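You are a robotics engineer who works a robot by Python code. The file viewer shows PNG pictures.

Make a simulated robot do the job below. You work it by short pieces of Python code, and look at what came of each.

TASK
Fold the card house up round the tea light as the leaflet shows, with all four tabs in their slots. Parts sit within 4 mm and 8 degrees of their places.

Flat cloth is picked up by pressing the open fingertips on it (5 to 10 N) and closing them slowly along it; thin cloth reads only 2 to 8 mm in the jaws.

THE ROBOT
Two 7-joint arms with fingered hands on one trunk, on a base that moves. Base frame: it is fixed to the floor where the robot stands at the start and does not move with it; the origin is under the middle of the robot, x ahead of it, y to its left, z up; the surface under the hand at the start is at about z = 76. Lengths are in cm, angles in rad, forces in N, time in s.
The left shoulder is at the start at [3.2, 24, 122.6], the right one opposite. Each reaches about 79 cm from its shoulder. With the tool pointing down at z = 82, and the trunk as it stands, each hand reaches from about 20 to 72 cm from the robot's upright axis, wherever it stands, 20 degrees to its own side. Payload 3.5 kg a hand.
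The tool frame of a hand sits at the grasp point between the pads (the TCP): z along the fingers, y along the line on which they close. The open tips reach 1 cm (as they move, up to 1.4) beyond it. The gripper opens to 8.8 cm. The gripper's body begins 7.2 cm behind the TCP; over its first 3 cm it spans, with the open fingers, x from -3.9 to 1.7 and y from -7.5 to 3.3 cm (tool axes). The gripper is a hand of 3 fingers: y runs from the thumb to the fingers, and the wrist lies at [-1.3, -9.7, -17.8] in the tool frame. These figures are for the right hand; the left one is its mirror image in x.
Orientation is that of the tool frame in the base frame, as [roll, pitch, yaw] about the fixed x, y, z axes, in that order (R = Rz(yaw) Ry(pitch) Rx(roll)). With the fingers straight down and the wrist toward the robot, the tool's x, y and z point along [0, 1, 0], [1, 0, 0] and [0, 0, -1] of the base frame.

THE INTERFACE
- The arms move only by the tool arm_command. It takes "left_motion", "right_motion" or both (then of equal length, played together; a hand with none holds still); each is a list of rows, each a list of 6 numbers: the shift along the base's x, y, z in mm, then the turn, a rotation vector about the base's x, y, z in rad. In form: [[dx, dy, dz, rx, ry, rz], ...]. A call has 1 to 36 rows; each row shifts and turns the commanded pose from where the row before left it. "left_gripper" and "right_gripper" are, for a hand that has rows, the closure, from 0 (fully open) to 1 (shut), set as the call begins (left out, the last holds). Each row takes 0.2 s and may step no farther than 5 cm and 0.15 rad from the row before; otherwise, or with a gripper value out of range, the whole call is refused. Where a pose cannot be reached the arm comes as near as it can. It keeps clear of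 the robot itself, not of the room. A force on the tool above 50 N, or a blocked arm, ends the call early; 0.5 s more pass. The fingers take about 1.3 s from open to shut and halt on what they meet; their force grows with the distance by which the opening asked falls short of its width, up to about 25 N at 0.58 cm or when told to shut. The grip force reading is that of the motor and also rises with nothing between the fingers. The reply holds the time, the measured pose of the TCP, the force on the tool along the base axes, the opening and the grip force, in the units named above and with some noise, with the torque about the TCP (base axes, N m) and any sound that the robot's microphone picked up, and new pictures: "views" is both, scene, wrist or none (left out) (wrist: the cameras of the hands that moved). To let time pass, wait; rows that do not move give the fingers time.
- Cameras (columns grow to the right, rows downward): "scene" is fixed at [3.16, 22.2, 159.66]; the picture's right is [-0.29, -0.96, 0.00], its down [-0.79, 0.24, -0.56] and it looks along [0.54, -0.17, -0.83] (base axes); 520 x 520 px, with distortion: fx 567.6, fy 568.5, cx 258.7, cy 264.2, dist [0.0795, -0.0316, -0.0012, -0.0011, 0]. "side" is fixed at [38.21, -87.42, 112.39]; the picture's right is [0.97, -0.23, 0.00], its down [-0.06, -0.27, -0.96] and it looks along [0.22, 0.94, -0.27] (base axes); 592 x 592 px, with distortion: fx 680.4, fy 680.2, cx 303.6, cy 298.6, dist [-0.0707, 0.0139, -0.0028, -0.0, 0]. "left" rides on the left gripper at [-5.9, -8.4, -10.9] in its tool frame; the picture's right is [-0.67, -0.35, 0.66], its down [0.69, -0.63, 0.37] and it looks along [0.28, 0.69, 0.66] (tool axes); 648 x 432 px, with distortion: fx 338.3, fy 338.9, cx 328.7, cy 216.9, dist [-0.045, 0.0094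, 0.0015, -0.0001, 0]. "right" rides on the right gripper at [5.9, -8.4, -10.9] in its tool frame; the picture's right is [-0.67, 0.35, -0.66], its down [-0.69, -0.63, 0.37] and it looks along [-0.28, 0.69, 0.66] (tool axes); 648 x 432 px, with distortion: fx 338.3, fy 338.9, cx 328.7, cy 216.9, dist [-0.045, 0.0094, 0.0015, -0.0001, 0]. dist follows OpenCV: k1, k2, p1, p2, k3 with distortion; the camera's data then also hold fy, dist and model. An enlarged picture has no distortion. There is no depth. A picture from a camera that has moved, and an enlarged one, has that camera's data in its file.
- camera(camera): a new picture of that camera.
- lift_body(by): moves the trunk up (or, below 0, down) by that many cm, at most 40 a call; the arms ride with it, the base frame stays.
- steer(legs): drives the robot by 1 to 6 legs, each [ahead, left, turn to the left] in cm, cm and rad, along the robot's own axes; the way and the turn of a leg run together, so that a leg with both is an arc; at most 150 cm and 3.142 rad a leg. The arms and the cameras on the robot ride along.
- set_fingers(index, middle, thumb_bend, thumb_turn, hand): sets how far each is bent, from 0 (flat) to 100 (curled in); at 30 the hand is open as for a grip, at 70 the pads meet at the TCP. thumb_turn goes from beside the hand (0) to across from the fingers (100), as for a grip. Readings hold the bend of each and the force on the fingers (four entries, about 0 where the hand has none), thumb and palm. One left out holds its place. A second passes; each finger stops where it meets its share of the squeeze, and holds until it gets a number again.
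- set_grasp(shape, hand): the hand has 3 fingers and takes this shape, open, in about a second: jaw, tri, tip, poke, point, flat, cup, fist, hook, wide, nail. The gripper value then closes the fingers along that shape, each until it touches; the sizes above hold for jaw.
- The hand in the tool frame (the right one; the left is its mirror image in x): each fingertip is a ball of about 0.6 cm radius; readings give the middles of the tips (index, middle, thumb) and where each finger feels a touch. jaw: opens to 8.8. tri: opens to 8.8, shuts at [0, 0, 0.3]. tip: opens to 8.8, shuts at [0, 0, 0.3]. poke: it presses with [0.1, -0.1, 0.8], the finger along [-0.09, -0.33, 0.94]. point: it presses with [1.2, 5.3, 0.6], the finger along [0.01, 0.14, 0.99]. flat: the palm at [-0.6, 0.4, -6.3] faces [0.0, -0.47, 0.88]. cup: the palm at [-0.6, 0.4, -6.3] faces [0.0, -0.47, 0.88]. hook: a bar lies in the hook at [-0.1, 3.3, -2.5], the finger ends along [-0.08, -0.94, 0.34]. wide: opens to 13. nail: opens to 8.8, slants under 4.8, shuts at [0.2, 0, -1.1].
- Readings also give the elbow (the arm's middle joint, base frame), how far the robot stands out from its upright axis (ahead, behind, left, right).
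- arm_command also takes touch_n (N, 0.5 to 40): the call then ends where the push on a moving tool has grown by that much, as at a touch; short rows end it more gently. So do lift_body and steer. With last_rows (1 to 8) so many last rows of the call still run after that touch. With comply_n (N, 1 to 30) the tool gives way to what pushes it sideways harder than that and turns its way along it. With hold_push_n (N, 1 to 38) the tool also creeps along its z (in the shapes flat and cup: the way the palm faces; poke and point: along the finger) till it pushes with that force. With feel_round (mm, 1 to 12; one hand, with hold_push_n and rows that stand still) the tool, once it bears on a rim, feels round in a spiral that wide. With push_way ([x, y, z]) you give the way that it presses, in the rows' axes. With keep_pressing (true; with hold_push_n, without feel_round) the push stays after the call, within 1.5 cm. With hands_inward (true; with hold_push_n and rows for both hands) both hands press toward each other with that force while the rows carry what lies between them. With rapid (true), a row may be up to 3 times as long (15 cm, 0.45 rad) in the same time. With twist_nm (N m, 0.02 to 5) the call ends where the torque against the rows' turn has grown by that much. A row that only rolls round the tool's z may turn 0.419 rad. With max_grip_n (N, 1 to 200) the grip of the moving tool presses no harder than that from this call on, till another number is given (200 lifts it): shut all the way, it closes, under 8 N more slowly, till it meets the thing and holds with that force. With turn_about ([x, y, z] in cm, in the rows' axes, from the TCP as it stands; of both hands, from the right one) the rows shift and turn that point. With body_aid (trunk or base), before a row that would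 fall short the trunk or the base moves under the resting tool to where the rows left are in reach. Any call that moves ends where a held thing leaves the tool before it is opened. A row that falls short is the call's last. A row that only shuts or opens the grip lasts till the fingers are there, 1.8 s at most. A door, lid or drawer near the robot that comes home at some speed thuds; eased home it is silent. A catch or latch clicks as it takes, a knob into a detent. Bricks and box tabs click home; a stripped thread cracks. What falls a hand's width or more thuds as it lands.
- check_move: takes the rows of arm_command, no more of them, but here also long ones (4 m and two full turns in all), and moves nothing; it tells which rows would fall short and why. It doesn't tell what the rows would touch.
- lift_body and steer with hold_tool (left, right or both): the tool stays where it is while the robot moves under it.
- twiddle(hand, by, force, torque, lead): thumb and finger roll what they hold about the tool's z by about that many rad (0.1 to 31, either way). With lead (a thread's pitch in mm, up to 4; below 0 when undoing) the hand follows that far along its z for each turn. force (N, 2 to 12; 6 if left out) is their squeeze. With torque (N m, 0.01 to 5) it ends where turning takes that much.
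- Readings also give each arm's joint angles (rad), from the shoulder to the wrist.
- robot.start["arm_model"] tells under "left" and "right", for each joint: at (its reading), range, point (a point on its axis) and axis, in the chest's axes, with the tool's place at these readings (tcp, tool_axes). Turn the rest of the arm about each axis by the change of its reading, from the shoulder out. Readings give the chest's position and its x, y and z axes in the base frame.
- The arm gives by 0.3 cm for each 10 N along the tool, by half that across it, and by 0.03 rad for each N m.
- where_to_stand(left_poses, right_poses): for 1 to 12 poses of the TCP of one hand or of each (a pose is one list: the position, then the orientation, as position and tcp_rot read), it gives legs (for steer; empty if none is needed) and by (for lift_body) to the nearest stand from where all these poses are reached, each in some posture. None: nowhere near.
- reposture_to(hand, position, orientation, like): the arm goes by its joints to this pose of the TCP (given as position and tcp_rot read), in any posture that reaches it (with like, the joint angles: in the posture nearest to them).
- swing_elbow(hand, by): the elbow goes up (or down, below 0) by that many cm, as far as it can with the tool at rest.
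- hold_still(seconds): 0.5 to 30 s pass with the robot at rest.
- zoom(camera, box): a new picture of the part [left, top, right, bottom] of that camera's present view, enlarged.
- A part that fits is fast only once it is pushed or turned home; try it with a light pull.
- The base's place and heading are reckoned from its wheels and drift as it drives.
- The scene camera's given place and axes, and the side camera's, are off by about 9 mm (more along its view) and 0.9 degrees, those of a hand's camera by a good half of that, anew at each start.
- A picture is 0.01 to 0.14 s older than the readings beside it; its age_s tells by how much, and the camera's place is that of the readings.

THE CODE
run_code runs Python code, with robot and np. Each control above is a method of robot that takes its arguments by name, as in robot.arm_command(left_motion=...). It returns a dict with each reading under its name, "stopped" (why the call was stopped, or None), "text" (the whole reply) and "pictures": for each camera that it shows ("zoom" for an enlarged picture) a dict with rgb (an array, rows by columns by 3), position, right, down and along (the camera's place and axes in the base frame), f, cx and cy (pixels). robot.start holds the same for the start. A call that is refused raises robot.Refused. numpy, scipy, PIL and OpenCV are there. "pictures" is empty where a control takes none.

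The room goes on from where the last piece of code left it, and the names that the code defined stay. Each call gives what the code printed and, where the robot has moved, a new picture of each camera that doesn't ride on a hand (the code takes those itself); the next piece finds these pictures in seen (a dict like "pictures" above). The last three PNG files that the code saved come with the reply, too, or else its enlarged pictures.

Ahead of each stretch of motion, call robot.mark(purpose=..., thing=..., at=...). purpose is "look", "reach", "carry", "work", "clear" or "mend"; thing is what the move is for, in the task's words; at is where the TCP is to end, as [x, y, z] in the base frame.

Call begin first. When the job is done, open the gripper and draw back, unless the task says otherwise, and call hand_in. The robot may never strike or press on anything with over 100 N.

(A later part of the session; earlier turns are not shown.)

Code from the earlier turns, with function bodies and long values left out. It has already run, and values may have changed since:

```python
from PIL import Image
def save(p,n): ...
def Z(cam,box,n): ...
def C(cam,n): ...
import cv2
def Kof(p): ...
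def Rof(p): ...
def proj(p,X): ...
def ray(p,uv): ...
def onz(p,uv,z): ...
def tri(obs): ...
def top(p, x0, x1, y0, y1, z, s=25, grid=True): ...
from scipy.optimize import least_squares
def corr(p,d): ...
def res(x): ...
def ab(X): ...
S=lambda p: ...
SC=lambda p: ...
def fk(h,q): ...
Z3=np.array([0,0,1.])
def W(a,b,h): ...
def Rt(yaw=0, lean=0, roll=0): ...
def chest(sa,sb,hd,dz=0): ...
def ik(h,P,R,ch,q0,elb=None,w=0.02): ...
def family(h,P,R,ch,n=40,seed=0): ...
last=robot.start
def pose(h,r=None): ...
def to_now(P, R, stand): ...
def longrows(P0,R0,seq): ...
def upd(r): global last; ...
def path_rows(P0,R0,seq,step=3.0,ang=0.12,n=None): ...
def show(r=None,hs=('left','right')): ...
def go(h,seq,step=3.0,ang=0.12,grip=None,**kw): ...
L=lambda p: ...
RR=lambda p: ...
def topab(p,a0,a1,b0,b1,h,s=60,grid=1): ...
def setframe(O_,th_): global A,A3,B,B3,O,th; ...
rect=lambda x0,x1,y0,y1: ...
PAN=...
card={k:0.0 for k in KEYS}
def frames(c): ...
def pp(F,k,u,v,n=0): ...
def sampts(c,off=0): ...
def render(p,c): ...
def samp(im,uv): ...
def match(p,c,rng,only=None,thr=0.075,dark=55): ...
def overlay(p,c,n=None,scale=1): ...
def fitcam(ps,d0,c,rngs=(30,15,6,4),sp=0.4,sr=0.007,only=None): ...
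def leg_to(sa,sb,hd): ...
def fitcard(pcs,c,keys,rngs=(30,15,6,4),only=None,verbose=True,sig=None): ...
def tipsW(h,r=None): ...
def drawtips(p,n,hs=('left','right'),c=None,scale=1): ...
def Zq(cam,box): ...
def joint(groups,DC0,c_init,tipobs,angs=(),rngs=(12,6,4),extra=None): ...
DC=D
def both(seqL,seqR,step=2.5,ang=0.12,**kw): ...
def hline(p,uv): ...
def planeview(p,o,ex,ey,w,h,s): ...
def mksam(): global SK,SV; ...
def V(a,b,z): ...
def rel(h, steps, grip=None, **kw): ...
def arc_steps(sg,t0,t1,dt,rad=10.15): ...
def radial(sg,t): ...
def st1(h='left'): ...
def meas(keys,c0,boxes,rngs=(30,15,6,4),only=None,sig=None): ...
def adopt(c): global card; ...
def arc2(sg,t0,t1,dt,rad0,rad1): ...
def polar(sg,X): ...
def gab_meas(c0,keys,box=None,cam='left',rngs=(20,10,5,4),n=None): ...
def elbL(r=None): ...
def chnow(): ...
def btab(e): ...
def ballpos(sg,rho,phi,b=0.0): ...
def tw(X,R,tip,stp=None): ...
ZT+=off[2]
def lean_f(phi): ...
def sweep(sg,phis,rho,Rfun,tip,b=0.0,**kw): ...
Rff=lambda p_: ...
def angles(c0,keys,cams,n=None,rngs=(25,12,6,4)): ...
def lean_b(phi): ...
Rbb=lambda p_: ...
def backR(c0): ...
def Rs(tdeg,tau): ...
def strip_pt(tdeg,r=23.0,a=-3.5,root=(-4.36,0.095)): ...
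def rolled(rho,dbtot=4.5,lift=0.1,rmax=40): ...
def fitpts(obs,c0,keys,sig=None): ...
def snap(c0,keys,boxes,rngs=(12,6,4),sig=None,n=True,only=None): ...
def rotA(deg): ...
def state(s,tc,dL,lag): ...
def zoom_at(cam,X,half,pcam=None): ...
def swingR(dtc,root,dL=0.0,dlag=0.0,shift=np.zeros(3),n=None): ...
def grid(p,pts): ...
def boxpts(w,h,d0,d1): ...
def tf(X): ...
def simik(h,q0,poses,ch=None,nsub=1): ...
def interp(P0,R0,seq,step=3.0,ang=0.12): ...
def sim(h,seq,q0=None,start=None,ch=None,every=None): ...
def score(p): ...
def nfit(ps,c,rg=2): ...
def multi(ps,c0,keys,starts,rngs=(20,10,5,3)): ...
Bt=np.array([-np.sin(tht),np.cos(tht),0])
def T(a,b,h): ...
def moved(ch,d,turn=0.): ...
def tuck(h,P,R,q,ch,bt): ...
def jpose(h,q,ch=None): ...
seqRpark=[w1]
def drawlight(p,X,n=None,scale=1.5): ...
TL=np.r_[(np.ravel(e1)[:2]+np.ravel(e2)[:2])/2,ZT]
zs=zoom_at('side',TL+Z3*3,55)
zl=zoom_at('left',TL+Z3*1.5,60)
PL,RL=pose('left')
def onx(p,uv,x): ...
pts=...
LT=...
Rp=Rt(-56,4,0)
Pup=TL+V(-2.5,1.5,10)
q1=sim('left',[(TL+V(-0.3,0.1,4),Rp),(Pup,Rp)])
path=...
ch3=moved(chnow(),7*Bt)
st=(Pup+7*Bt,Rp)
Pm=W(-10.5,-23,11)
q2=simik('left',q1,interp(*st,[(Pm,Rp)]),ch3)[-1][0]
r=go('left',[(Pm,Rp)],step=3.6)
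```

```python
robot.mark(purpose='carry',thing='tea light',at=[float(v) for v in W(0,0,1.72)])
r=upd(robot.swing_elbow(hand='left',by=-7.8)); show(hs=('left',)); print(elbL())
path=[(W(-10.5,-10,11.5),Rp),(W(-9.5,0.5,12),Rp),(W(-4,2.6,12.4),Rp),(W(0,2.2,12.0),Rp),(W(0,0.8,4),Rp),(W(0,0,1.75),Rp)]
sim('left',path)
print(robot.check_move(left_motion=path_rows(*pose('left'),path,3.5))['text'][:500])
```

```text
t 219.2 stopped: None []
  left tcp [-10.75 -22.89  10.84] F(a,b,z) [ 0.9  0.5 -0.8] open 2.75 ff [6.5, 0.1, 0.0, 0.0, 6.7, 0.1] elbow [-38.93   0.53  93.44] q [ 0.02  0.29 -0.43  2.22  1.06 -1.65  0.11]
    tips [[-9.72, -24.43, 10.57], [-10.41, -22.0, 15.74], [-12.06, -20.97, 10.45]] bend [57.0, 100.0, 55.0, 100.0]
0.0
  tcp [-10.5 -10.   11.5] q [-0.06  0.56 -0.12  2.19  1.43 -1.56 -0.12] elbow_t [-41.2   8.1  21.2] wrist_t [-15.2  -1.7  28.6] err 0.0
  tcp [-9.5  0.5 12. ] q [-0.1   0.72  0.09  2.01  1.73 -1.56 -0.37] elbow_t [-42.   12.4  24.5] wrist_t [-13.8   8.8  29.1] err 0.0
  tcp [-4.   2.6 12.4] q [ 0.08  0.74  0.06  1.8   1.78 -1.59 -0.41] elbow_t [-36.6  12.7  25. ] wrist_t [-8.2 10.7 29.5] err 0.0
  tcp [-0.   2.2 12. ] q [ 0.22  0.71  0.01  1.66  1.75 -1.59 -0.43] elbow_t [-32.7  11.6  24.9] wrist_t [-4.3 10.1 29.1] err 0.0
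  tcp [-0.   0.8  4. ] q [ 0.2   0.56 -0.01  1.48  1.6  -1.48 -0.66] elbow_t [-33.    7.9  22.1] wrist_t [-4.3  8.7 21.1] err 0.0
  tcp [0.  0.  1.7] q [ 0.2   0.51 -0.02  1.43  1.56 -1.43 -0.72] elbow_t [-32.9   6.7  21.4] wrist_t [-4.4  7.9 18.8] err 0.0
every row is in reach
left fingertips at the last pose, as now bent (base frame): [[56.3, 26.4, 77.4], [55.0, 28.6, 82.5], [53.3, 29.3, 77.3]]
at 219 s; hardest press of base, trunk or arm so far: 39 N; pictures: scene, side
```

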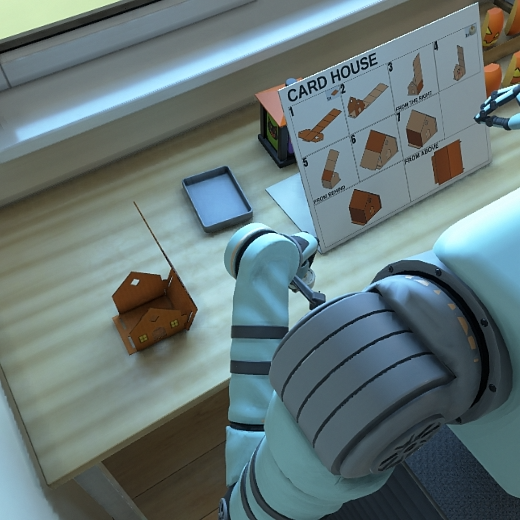

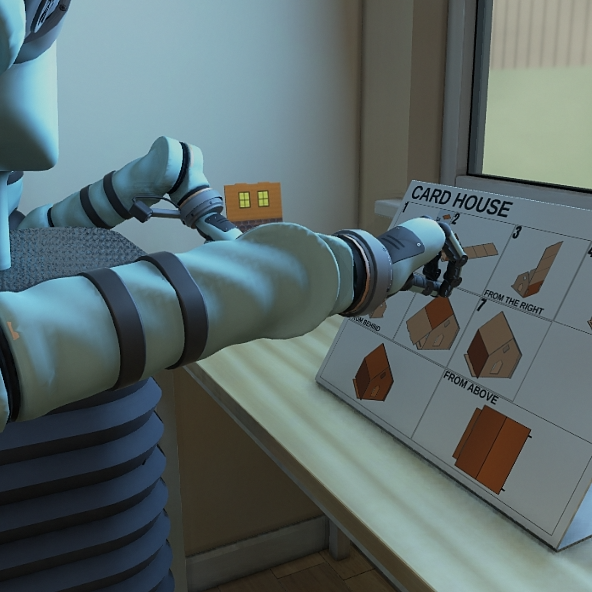

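```python
r=go('left',path[:2],step=3.5); show(hs=('left',)); print(elbL())
pl=corr(robot.camera(camera='left')['pictures']['left'],DC['left']); overlay(pl,card,'a.png',1.5)
F=frames(card); pb=zoom_at('scene',pp(F,'floor',0.,-1.,5.),60); overlay(pb,card,'b.png',1.5);
```

```text
t 221.3 stopped: None []
  left tcp [-9.45  0.41 12.14] F(a,b,z) [-0.5 -0.8  0.4] open 2.75 ff [6.5, 0.0, 0.1, 0.0, 6.8, 0.0] elbow [-42.92  13.04  99.93] q [-0.11  0.72  0.11  2.04  1.73 -1.57 -0.35]
    tips [[-8.42, -1.13, 11.87], [-9.15, 1.26, 17.05], [-10.76, 2.32, 11.75]] bend [58.0, 100.0, 55.0, 100.0]
12.7
at 221 s; hardest press of base, trunk or arm so far: 39 N; pictures: scene, side, a.png, b.png
```

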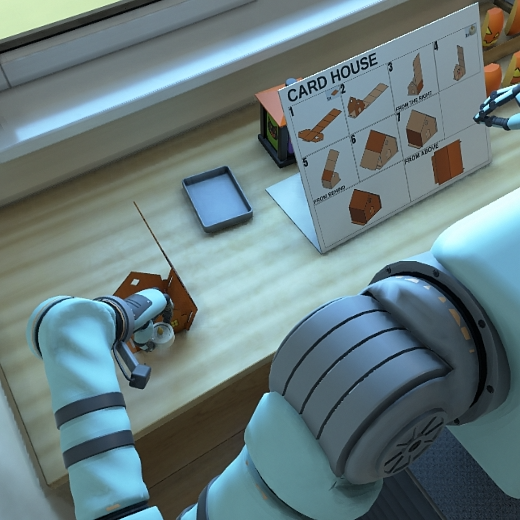

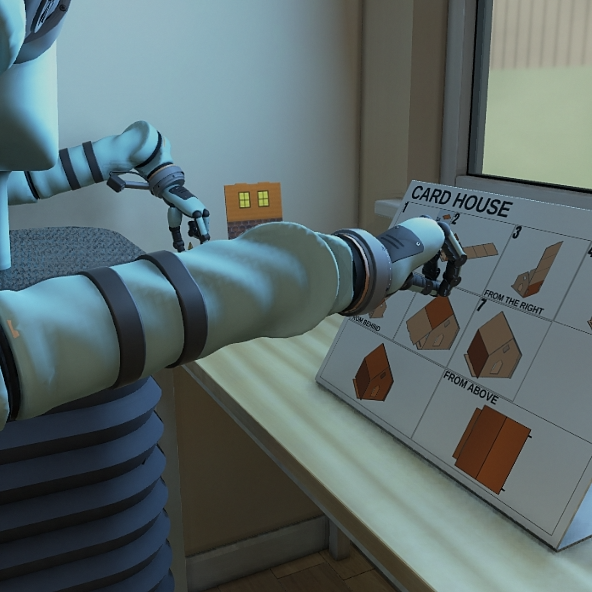

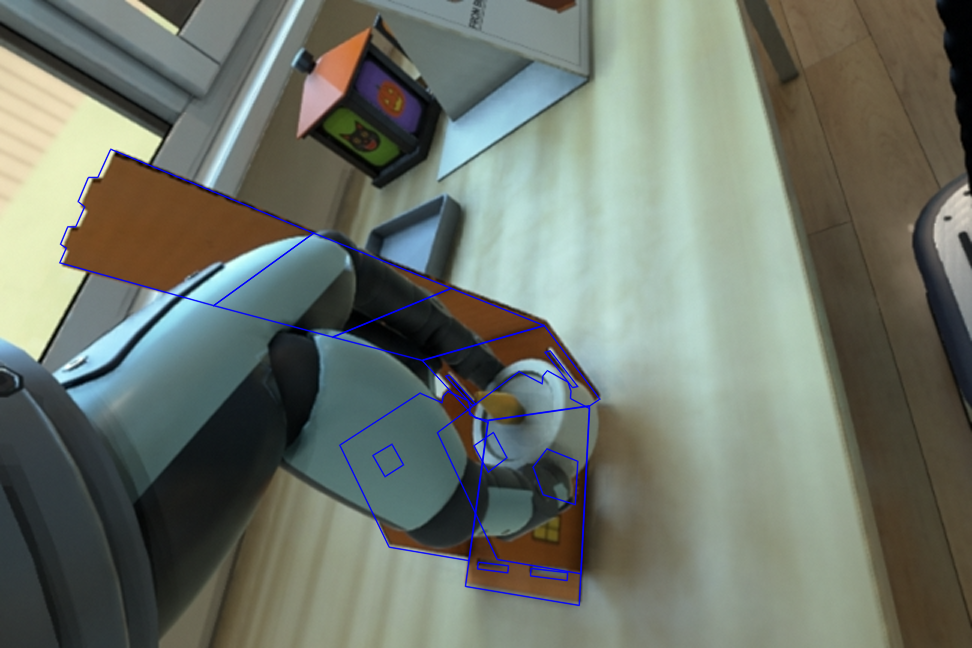

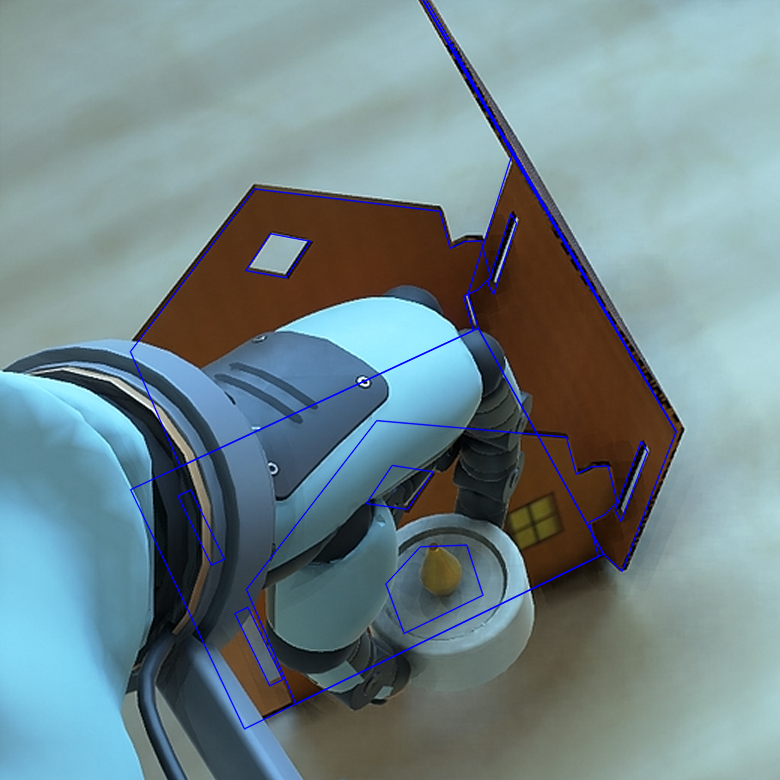

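```python
r=go('left',[(W(-4,2.5,12.5),Rp,3.0),(W(0.3,2.0,12.0),Rp,2.4),(W(0.3,0.4,4.2),Rp,1.7)]); show(hs=('left',)); print(elbL())
PL,RL=pose('left'); Xl=PL+RL@LT
pl=corr(robot.camera(camera='left')['pictures']['left'],DC['left']); 
zl=zoom_at('left',W(0,0,1.5),90)
im=overlay(zl,card,None,1); zl2={**zl,'rgb':im}; drawlight(zl2,Xl,'a.png',1.6)
pb=zoom_at('scene',W(0,0,4),50); im=overlay(pb,card,None,1); drawlight({**pb,'rgb':im},Xl,'b.png',1.5); overlay(pl,card,'c.png',1.5); print(ab(Xl)-[0,0,ZT])
```

```text
t 223.5 stopped: None []
  left tcp [0.45 0.47 4.12] F(a,b,z) [-0.4 -0.  -0.5] open 2.75 ff [6.7, 0.0, 0.0, 0.0, 6.7, 0.0] elbow [-33.42   8.47  97.73] q [ 0.2   0.56 -0.02  1.5   1.61 -1.48 -0.64]
    tips [[1.47, -1.08, 3.85], [0.79, 1.36, 9.02], [-0.84, 2.39, 3.72]] bend [58.0, 100.0, 55.0, 100.0]
7.7
[[0.42       0.47       2.58570571]]
at 224 s; hardest press of base, trunk or arm so far: 39 N; pictures: scene, side, a.png, b.png, c.png
```

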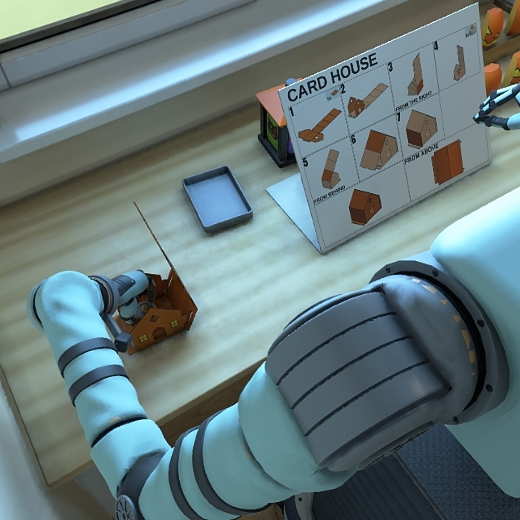

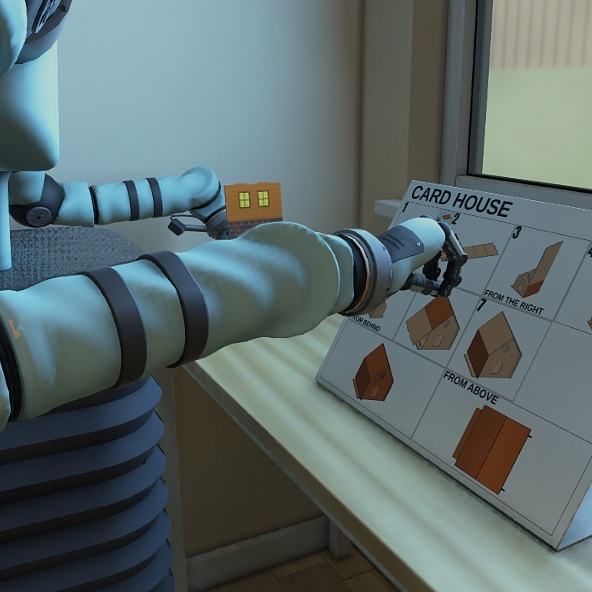

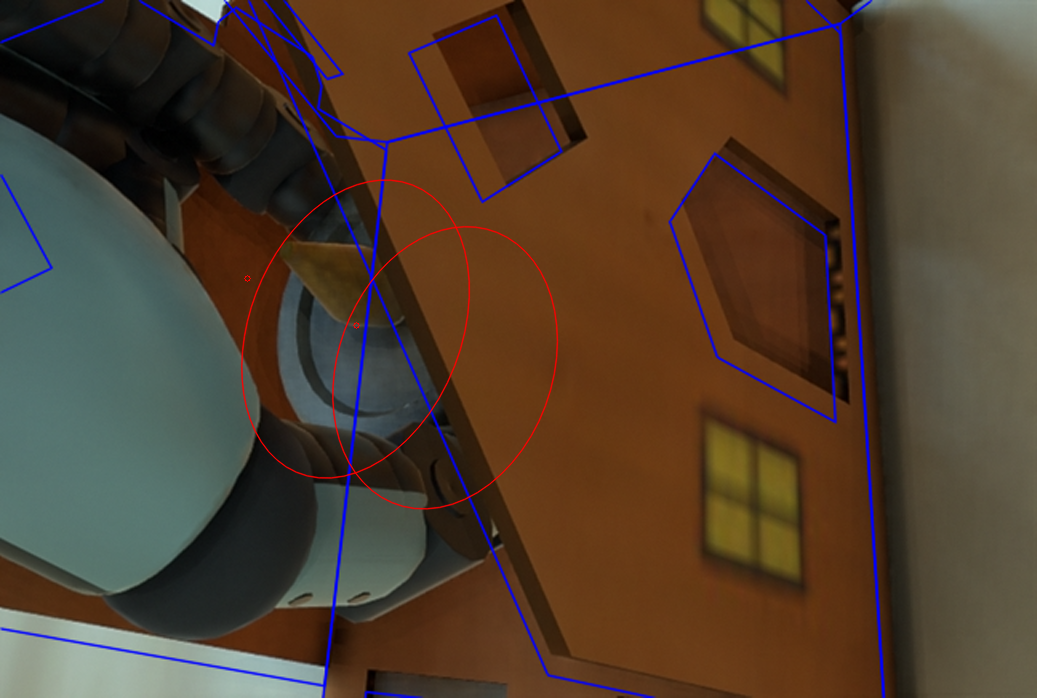

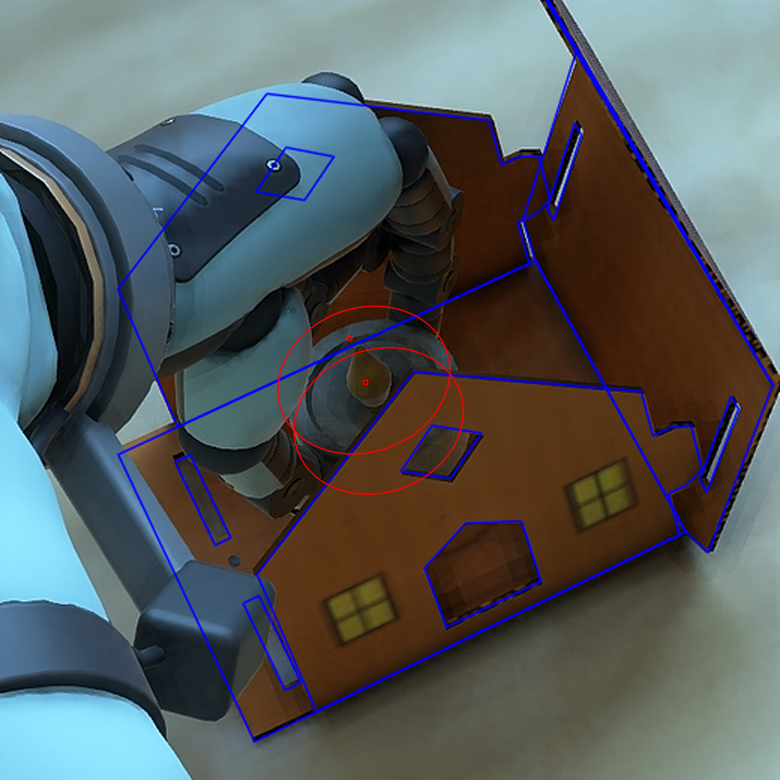

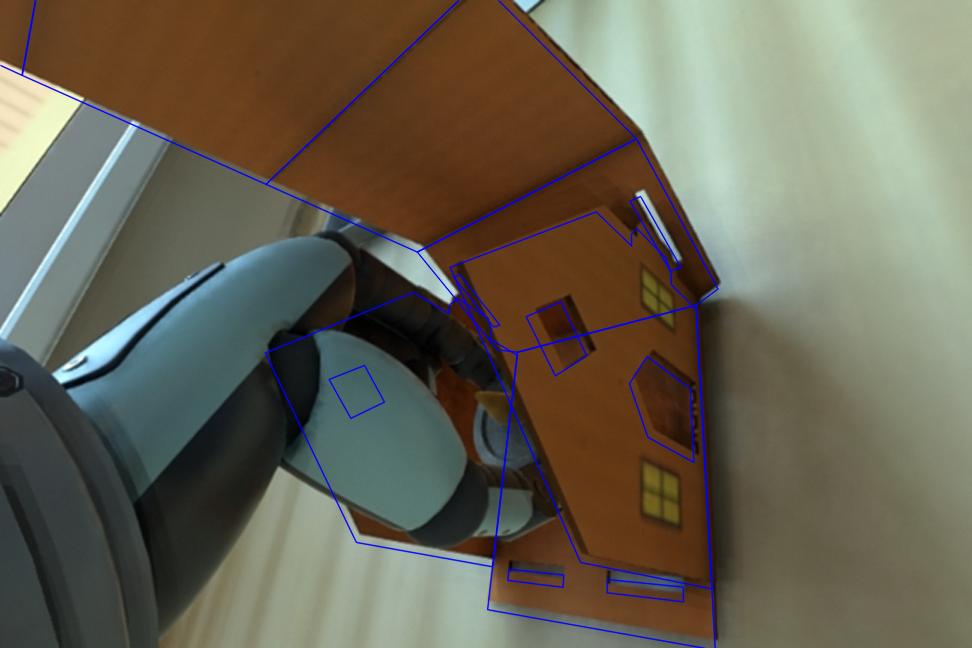

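```python
zl=zoom_at('left',W(-2,0.5,3),150); save(zl,'a.png'); Image.fromarray(cv2.resize(np.asarray(zl['rgb']).astype('uint8'),None,fx=1.8,fy=1.8,interpolation=cv2.INTER_CUBIC)).save('a.png')
zs=zoom_at('scene',W(0.3,0.3,4.5),22); Image.fromarray(np.clip(cv2.resize(np.asarray(zs['rgb']).astype('float32'),None,fx=1.5,fy=1.5,interpolation=cv2.INTER_CUBIC)*1.8,0,255).astype('uint8')).save('b.png')
```

```text
at 224 s; hardest press of base, trunk or arm so far: 39 N; pictures: a.png, b.png
```

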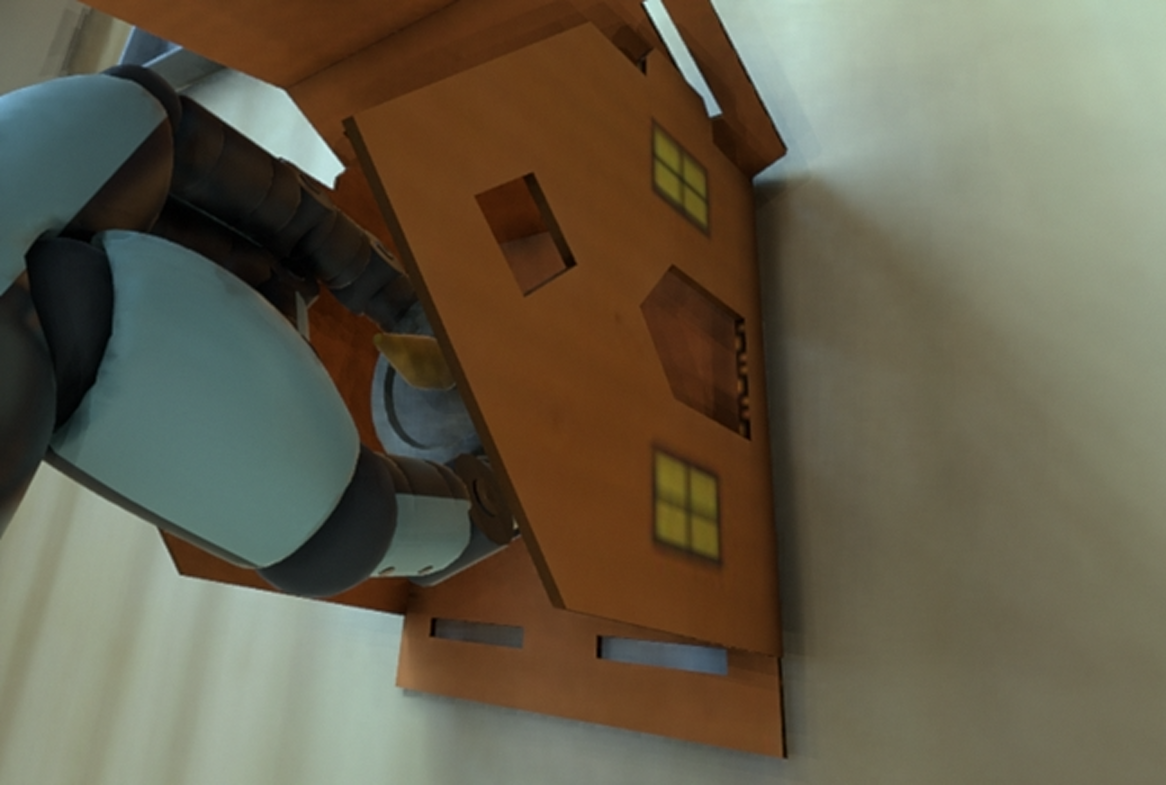

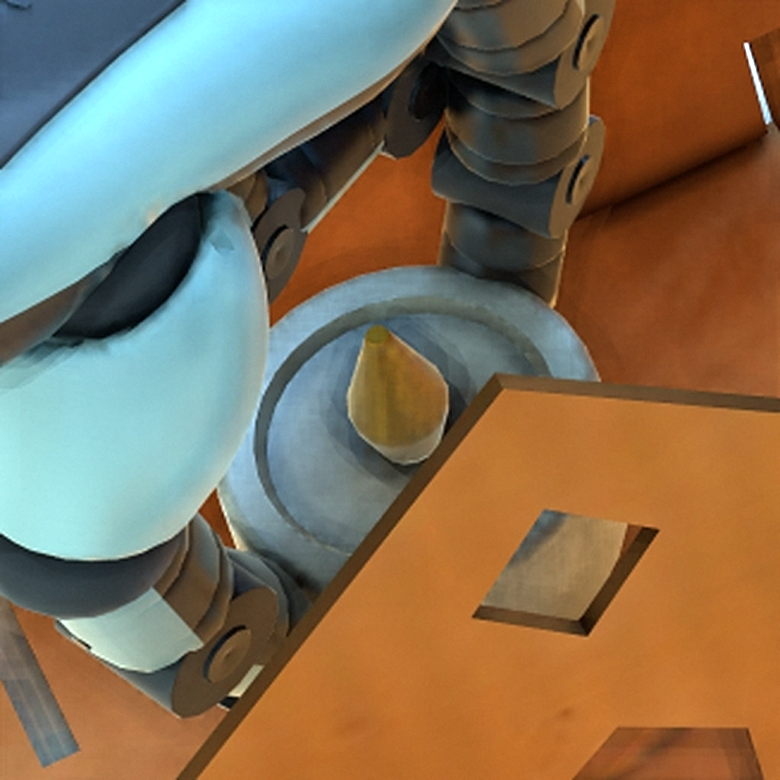

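```python
n_=-0.095
obsL=[('front',10.22,0,n_,(354,116)),('front',5.96,4.21,n_,(565,608)),('front',5.96,-4.21,n_,(591,22)),('front',8.18,0,n_,(475,196)),('front',7.14,-.87,n_,(532,172)),('front',6.1,0,n_,(577,264)),('front',7.14,.87,n_,(525,295)),
 ('front',4.27,0,n_,(640,305)),('front',3.38,-1.09,n_,(672,264)),('front',3.38,1.09,n_,(674,397)),('front',.8,1.09,n_,(751,439)),('front',.8,-1.09,n_,(745,318)),
 ('floor',3.98,5.6,.095,(397,686)),('floor',-3.98,5.6,.095,(782,756)),('floor',3.18,4.23,.095,(432,617)),('floor',.81,4.23,.095,(523,628)),('floor',.81,4.59,.095,(523,648)),('floor',3.18,4.59,.095,(430,637)),('floor',-.81,4.23,.095,(598,634)),('floor',-.81,4.59,.095,(598,658)),('floor',-3.18,4.59,.095,(727,675)),('back',5.96,4.21,.095,(181,574))]
obsS=[('front',10.22,0,n_,(503,390)),('front',8.18,0,n_,(545,510)),('front',7.14,-.87,n_,(659,528)),('front',6.1,0,n_,(587,636)),('front',7.14,.87,n_,(473,616)),('front',4.27,0,n_,(621,728))]
def pnp(p,obs,c,sc,sp=0.4,sr=0.01,keys=()):
    uv=(np.array([o[4] for o in obs])+.5)/sc-.5
    def f(x):
        Fk=frames({**c,**dict(zip(keys,x[6:]))}); Xs=np.array([pp(Fk,*o[:4]) for o in obs])
        return np.r_[(proj(corr(p,x[:6]),Xs)-uv).ravel(),x[:3]/sp,x[3:6]/sr]
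    s_=least_squares(f,np.r_[np.zeros(6),[c[k] for k in keys]]); print('rms',np.round(np.sqrt(np.mean(s_.fun[:2*len(obs)]**2)),2),np.round(s_.x,3)); return corr(p,s_.x[:6]),s_.fun[:2*len(obs)].reshape(-1,2)
zlc,res=pnp(zl,obsL,card,1.8,keys=('front',)); print(np.round(res,1).tolist())
zsc,res=pnp(zs,obsS,card,1.5,sp=0.1,sr=0.002)
for nm,ps_ in (('raw',zs),('tied',zsc)):
    Xx,e=tri([(zlc,np.array((378,341))/1.8),(ps_,np.array((376,336))/1.5)]); print(nm,'flame tip',np.round(ab(Xx)[0]-[0,0,ZT],2),np.round(e,2),'base',np.round(ab(onz(ps_,np.array((408,428))/1.5,Xx[2]-1.81))[0]-[0,0,ZT],2))
print('camera moved by',np.round(ab(np.array(zlc['position']))[0]-ab(np.array(zl['position']))[0],2))
r0=robot.camera(camera='left')['pictures']['left']; print('camera now vs last reading',np.round(ab(np.array(r0['position']))[0]-ab(PL+RL@[-5.9,-8.4,-10.9])[0],2))
```

```text
rms 0.83 [-1.4800e-01 -1.8000e-02 -9.1000e-02  1.3000e-02 -2.0000e-03  0.0000e+00
  9.0447e+01]
[[-1.1, -1.0], [1.5, -0.8], [-1.1, -0.5], [0.6, 0.4], [0.1, -0.0], [-1.5, -1.0], [-0.7, 0.2], [2.3, 2.1], [0.4, -0.2], [0.5, 0.6], [-0.2, 1.0], [-0.7, -0.1], [-0.6, -0.1], [-0.1, 0.6], [-0.2, 0.2], [0.4, -0.4], [-0.3, 0.0], [-0.1, -0.4], [-0.4, 0.7], [-0.7, -0.3], [-0.4, -0.6], [2.2, 0.1]]
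rms 1.47 [-0.005 -0.032 -0.008  0.001 -0.    -0.   ]
raw flame tip [0.09 0.39 5.84] [0.01 0.01] base [0.21 0.39 4.03]
tied flame tip [0.04 0.4  5.88] [0. 0.] base [0.16 0.4  4.07]
camera moved by [0.04 0.04 0.16]
camera now vs last reading [-0.26 -0.1  -0.07]
at 224 s; hardest press of base, trunk or arm so far: 39 N; pictures: none, as the robot has not moved
```

```python
robot.mark(purpose='carry',thing='tea light',at=[float(v) for v in W(0,0,1.8)])
r=rel('left',[(-0.18,-0.39,-1.7,3)]); show(hs=('left',))
r=rel('left',[(0,0,-0.9,7)],touch_n=2.2); show(hs=('left',))
zs=zoom_at('scene',W(0,0,2.5),22); zl=zoom_at('left',W(-2,0.5,3),150)
Image.fromarray(np.clip(cv2.resize(np.asarray(zs['rgb']).astype('float32'),None,fx=1.5,fy=1.5,interpolation=cv2.INTER_CUBIC)*1.8,0,255).astype('uint8')).save('b.png')
drawlight({**zs,'rgb':np.clip(overlay(zs,card)*1.8,0,255)},W(0,0,0.3),'c.png',1.5)
Image.fromarray(cv2.resize(np.asarray(zl['rgb']).astype('uint8'),None,fx=1.8,fy=1.8,interpolation=cv2.INTER_CUBIC)).save('a.png')
```

```text
t 224.4 stopped: None []
  left tcp [0.26 0.15 2.45] F(a,b,z) [ 0.4  0.3 -0.9] open 2.75 ff [6.6, 0.0, 0.0, 0.1, 6.5, 0.0] elbow [-33.32   7.78  97.35] q [ 0.2   0.54 -0.02  1.46  1.58 -1.45 -0.69]
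    tips [[1.27, -1.4, 2.18], [0.6, 1.04, 7.35], [-1.04, 2.08, 2.05]] bend [58.0, 100.0, 55.0, 100.0]
t 226.5 stopped: stopped in row 7 (left hand): the force on the tool changed by as much as was asked; the commanded pose now lies on the row's line, as far along as the tool got []
  left tcp [0.21 0.22 1.75] F(a,b,z) [ 0.2 -0.5  2. ] open 2.84 ff [7.2, 0.0, 0.0, 0.0, 6.9, 0.1] elbow [-33.34   7.9   96.91] q [ 0.2   0.53 -0.02  1.44  1.58 -1.44 -0.71]
    tips [[1.25, -1.29, 1.58], [0.53, 1.1, 6.65], [-1.19, 2.2, 1.34]] bend [59.0, 100.0, 55.0, 100.0]
at 226 s; hardest press of base, trunk or arm so far: 39 N; pictures: scene, side, b.png, c.png, a.png
```

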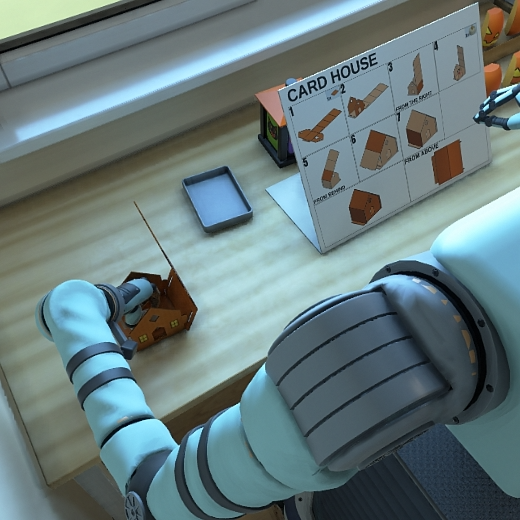

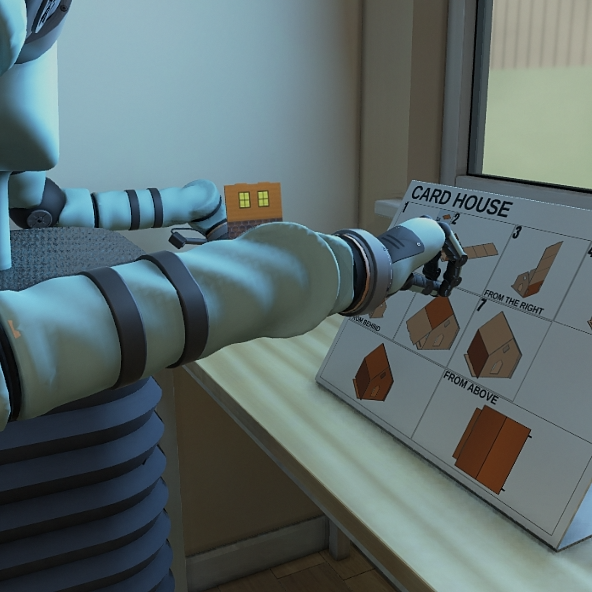

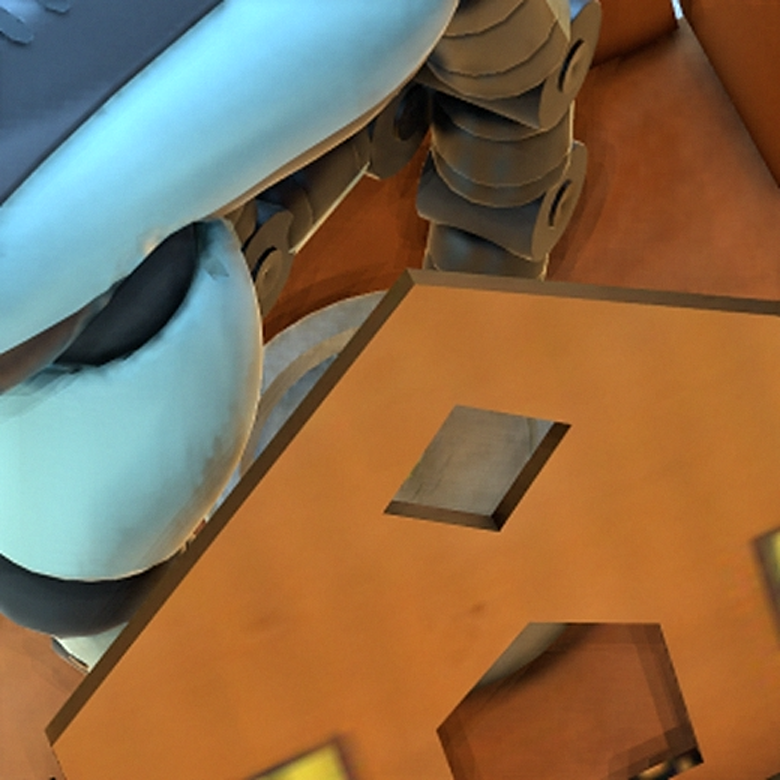

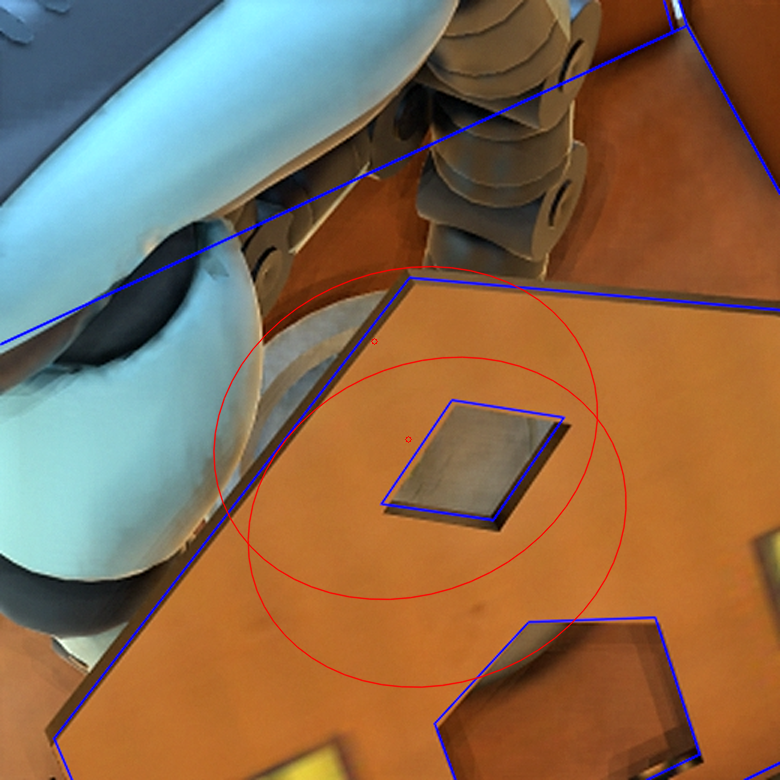

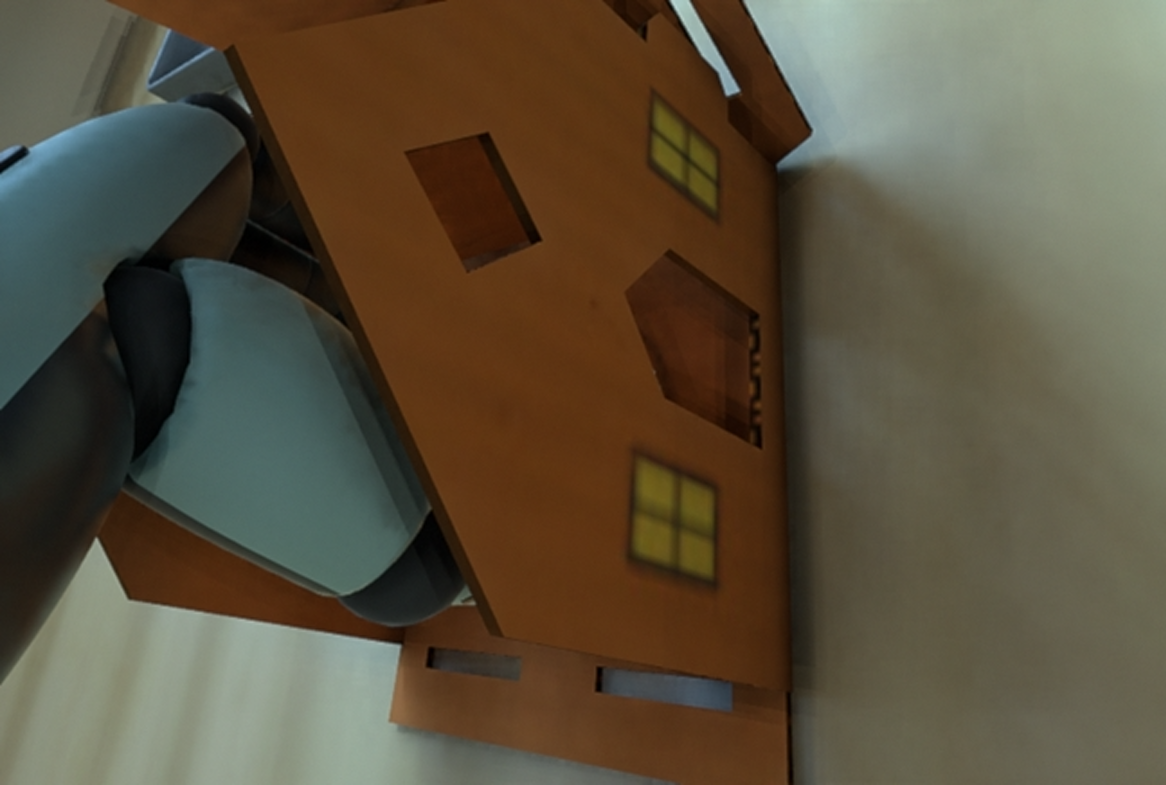

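```python
from scipy.spatial import cKDTree
HL=np.array([(0,.6,.3,.6),(-.25,1.6,-.9,.65),(-.55,2.5,-2.8,.78),(-.7,2.5,-4.7,.7),(-.9,2.5,-6.7,.8),(1.4,2.7,-6.5,.8),(1.25,2.65,-4.5,.7),(1.1,2.6,-2.4,.78),(.8,.2,-3,.65),
 (0,-.65,.3,.6),(0,-1.9,-1.1,.72),(0,-2.8,-3.9,1.0),(0,-2.9,-5.8,1.5),(.3,-3.5,-8,2.0),(.2,1,-8,2.2),(.5,-2.5,-10.5,3.),(.9,-6,-13.5,4.3),(1.3,-9.7,-17.8,5.),(-6.4,-9.3,-11.8,1.6),(-4,-8,-12.5,.9)])
HN=['itip','iDIP','iPIP','iph','iMCP','mMCP','mph','mPIP','mDIP','ttip','tIP','tMCP','then','then2','palm','palm2','flange','wrist','cam','brk']
HR=HL*[-1,1,1,1]; HR[0]=(.45,.3,.3,.6); HR[8]=(-.9,.45,.3,.6)
def cloud(c):
    Fk=frames(c); P=[];N=[]
    for k,polys in PAN.items():
        q=np.array(polys[0],'float32'); uu,vv=np.meshgrid(np.arange(q[:,0].min(),q[:,0].max()+.1,.2),np.arange(q[:,1].min(),q[:,1].max()+.1,.2))
        m=np.array([cv2.pointPolygonTest(q.reshape(-1,1,2),(float(u),float(v)),False)>=0 for u,v in zip(uu.ravel(),vv.ravel())])
        P.append(pp(Fk,k,uu.ravel()[m],vv.ravel()[m],np.zeros(m.sum()))); N+=[k]*int(m.sum())
    t=np.linspace(0,2*np.pi,40); Lp=np.array([W(1.8*np.cos(x),1.8*np.sin(x),h) for x in t for h in (1.0,1.9)]+[W(0,0,h) for h in (2.5,3,3.55)]); P.append(Lp); N+=['light']*len(Lp)
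    return cKDTree(np.vstack(P)),N
def clear(H,P,R,cl,skip=(),n=3):
    d,i=cl[0].query(H[:,:3]@R.T+P); d=d-H[:,3]-0.095; o=[j for j in np.argsort(d) if HN[j] not in skip][:n]
    return ', '.join(f'{HN[j]}-{cl[1][i[j]]} {d[j]:.1f}' for j in o)
cph1={**card,'wall':90.5,'r1':44.5,'r2':2,'w2':0}; cl0=cloud(card); cl1=cloud(cph1)
for R_ in (Rt(-30,20,0),Rt(-35,25,0),Rt(-25,25,10),Rt(-40,20,0)):
    for X_ in (W(-0.3,4.4,0.85),W(0,3.7,0.85)):
        P=X_-R_@HL[9,:3]; print(np.round(ab(X_)[0][:2],1),clear(HL,P,R_,cl1,('ttip','itip'),4),'wrist',tf(P+R_@HL[17,:3])[0])
print('right')
for Rf in (Rt(66,40,0),Rt(55,40,0),Rt(60,32,0)):
    Pc=W(0,-2.03,9.45)-Rf@HR[0,:3]
    print(clear(HR,Pc,Rf,cl1,('itip',),4))
    mid=[(P+(-8.6)*Bt+Z3*dz,R) for (P,R,_),dz in zip([seqRpark[i] for i in (5,3)],(4,4))]
    sim('right',mid+[(W(-0.5,-9.5,10.5),Rf),(Pc,Rf)])
```

```text
[-0.3  4.4] tIP-floor 0.7, then-front 0.7, mPIP-back 0.9, tMCP-front 1.0 wrist [-11.6  11.3  14.8]
[-0.   3.7] then-front 0.1, tMCP-front 0.5, mPIP-back 0.6, iDIP-light 0.7 wrist [-11.3  10.6  14.8]
[-0.3  4.4] tIP-floor 0.6, iDIP-light 1.2, mPIP-back 1.2, then-front 1.3 wrist [-11.7  13.   13.4]
[-0.   3.7] tIP-floor 0.6, then-front 0.6, iDIP-light 0.7, tMCP-front 0.8 wrist [-11.4  12.3  13.4]
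[-0.3  4.4] tIP-floor 0.5, mPIP-back 1.1, tMCP-front 1.4, then-front 1.5 wrist [-11.7  13.5  13. ]
[-0.   3.7] tIP-floor 0.5, mPIP-back 0.6, then-front 0.9, tMCP-front 0.9 wrist [-11.4  12.7  13. ]
[-0.3  4.4] tIP-floor 0.7, iDIP-light 0.9, mPIP-back 0.9, then-front 1.4 wrist [-9.8 13.2 14.8]
[-0.   3.7] iDIP-light 0.5, mPIP-back 0.6, tIP-floor 0.7, then-front 0.8 wrist [-9.6 12.5 14.8]
right
ttip-r1 0.2, mDIP-r1 0.4, iDIP-r1 1.1, tIP-r1 1.4
  tcp [ -3.6 -49.4  20.7] q [-0.32  0.59 -0.2   2.28 -2.83  0.27 -2.65] elbow_t [-49.2 -71.7  22.4] wrist_t [-22.5 -61.2  24.3] err 0.0
  tcp [ -8.5 -28.6  20.7] q [ 0.01  0.48 -0.7   2.17 -2.84  0.28 -2.74] elbow_t [-39.8 -67.9  19. ] wrist_t [-20.3 -47.1  22.9] err 0.0
  tcp [-0.5 -9.5 10.5] q [ 0.7   0.11 -1.09  1.28 -2.8   0.15 -2.94] elbow_t [-21.  -54.   23.1] wrist_t [ -7.8 -29.   17.9] err 0.0
  tcp [ 0.2 -2.6  9.5] q [ 0.82 -0.15 -1.1   0.88 -2.76  0.   -2.9 ] elbow_t [-20.4 -45.9  25.5] wrist_t [ -6.8 -22.1  16.9] err 0.0
ttip-r1 0.2, mDIP-r1 0.5, iDIP-r1 1.1, tIP-r1 1.3
  tcp [ -3.6 -49.4  20.7] q [-0.32  0.59 -0.2   2.28 -2.83  0.27 -2.65] elbow_t [-49.2 -71.7  22.4] wrist_t [-22.5 -61.2  24.3] err 0.0
  tcp [ -8.5 -28.6  20.7] q [ 0.01  0.48 -0.7   2.17 -2.84  0.28 -2.74] elbow_t [-39.8 -67.9  19. ] wrist_t [-20.3 -47.1  22.9] err 0.0
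  tcp [-0.5 -9.5 10.5] q [ 0.63  0.04 -0.98  1.22 -2.84  0.14 -2.97] elbow_t [-22.9 -52.6  21.8] wrist_t [ -7.6 -28.9  16.8] err 3.78
  tcp [ 0.1 -2.6  9.5] q [ 0.75 -0.25 -0.91  0.76 -2.84 -0.03 -2.97] elbow_t [-22.6 -43.5  24.9] wrist_t [ -7.  -21.2  15.7] err 3.74
ttip-r1 0.3, mDIP-r1 0.4, iDIP-r1 0.9, tIP-r1 1.6
  tcp [ -3.6 -49.4  20.7] q [-0.32  0.59 -0.2   2.28 -2.83  0.27 -2.65] elbow_t [-49.2 -71.7  22.4] wrist_t [-22.5 -61.2  24.3] err 0.0
  tcp [ -8.5 -28.6  20.7] q [ 0.01  0.48 -0.7   2.17 -2.84  0.28 -2.74] elbow_t [-39.8 -67.9  19. ] wrist_t [-20.3 -47.1  22.9] err 0.0
  tcp [-0.5 -9.5 10.5] q [ 0.75  0.09 -1.07  1.29 -2.84  0.38 -2.95] elbow_t [-19.9 -53.1  23.9] wrist_t [ -6.8 -27.8  20.2] err 2.29
  tcp [ 0.2 -2.6  9.5] q [ 0.84 -0.19 -1.03  0.89 -2.84  0.25 -2.95] elbow_t [-20.3 -44.7  26.1] wrist_t [ -6.4 -20.6  19.2] err 2.06
at 226 s; hardest press of base, trunk or arm so far: 39 N; pictures: none, as the robot has not moved
```

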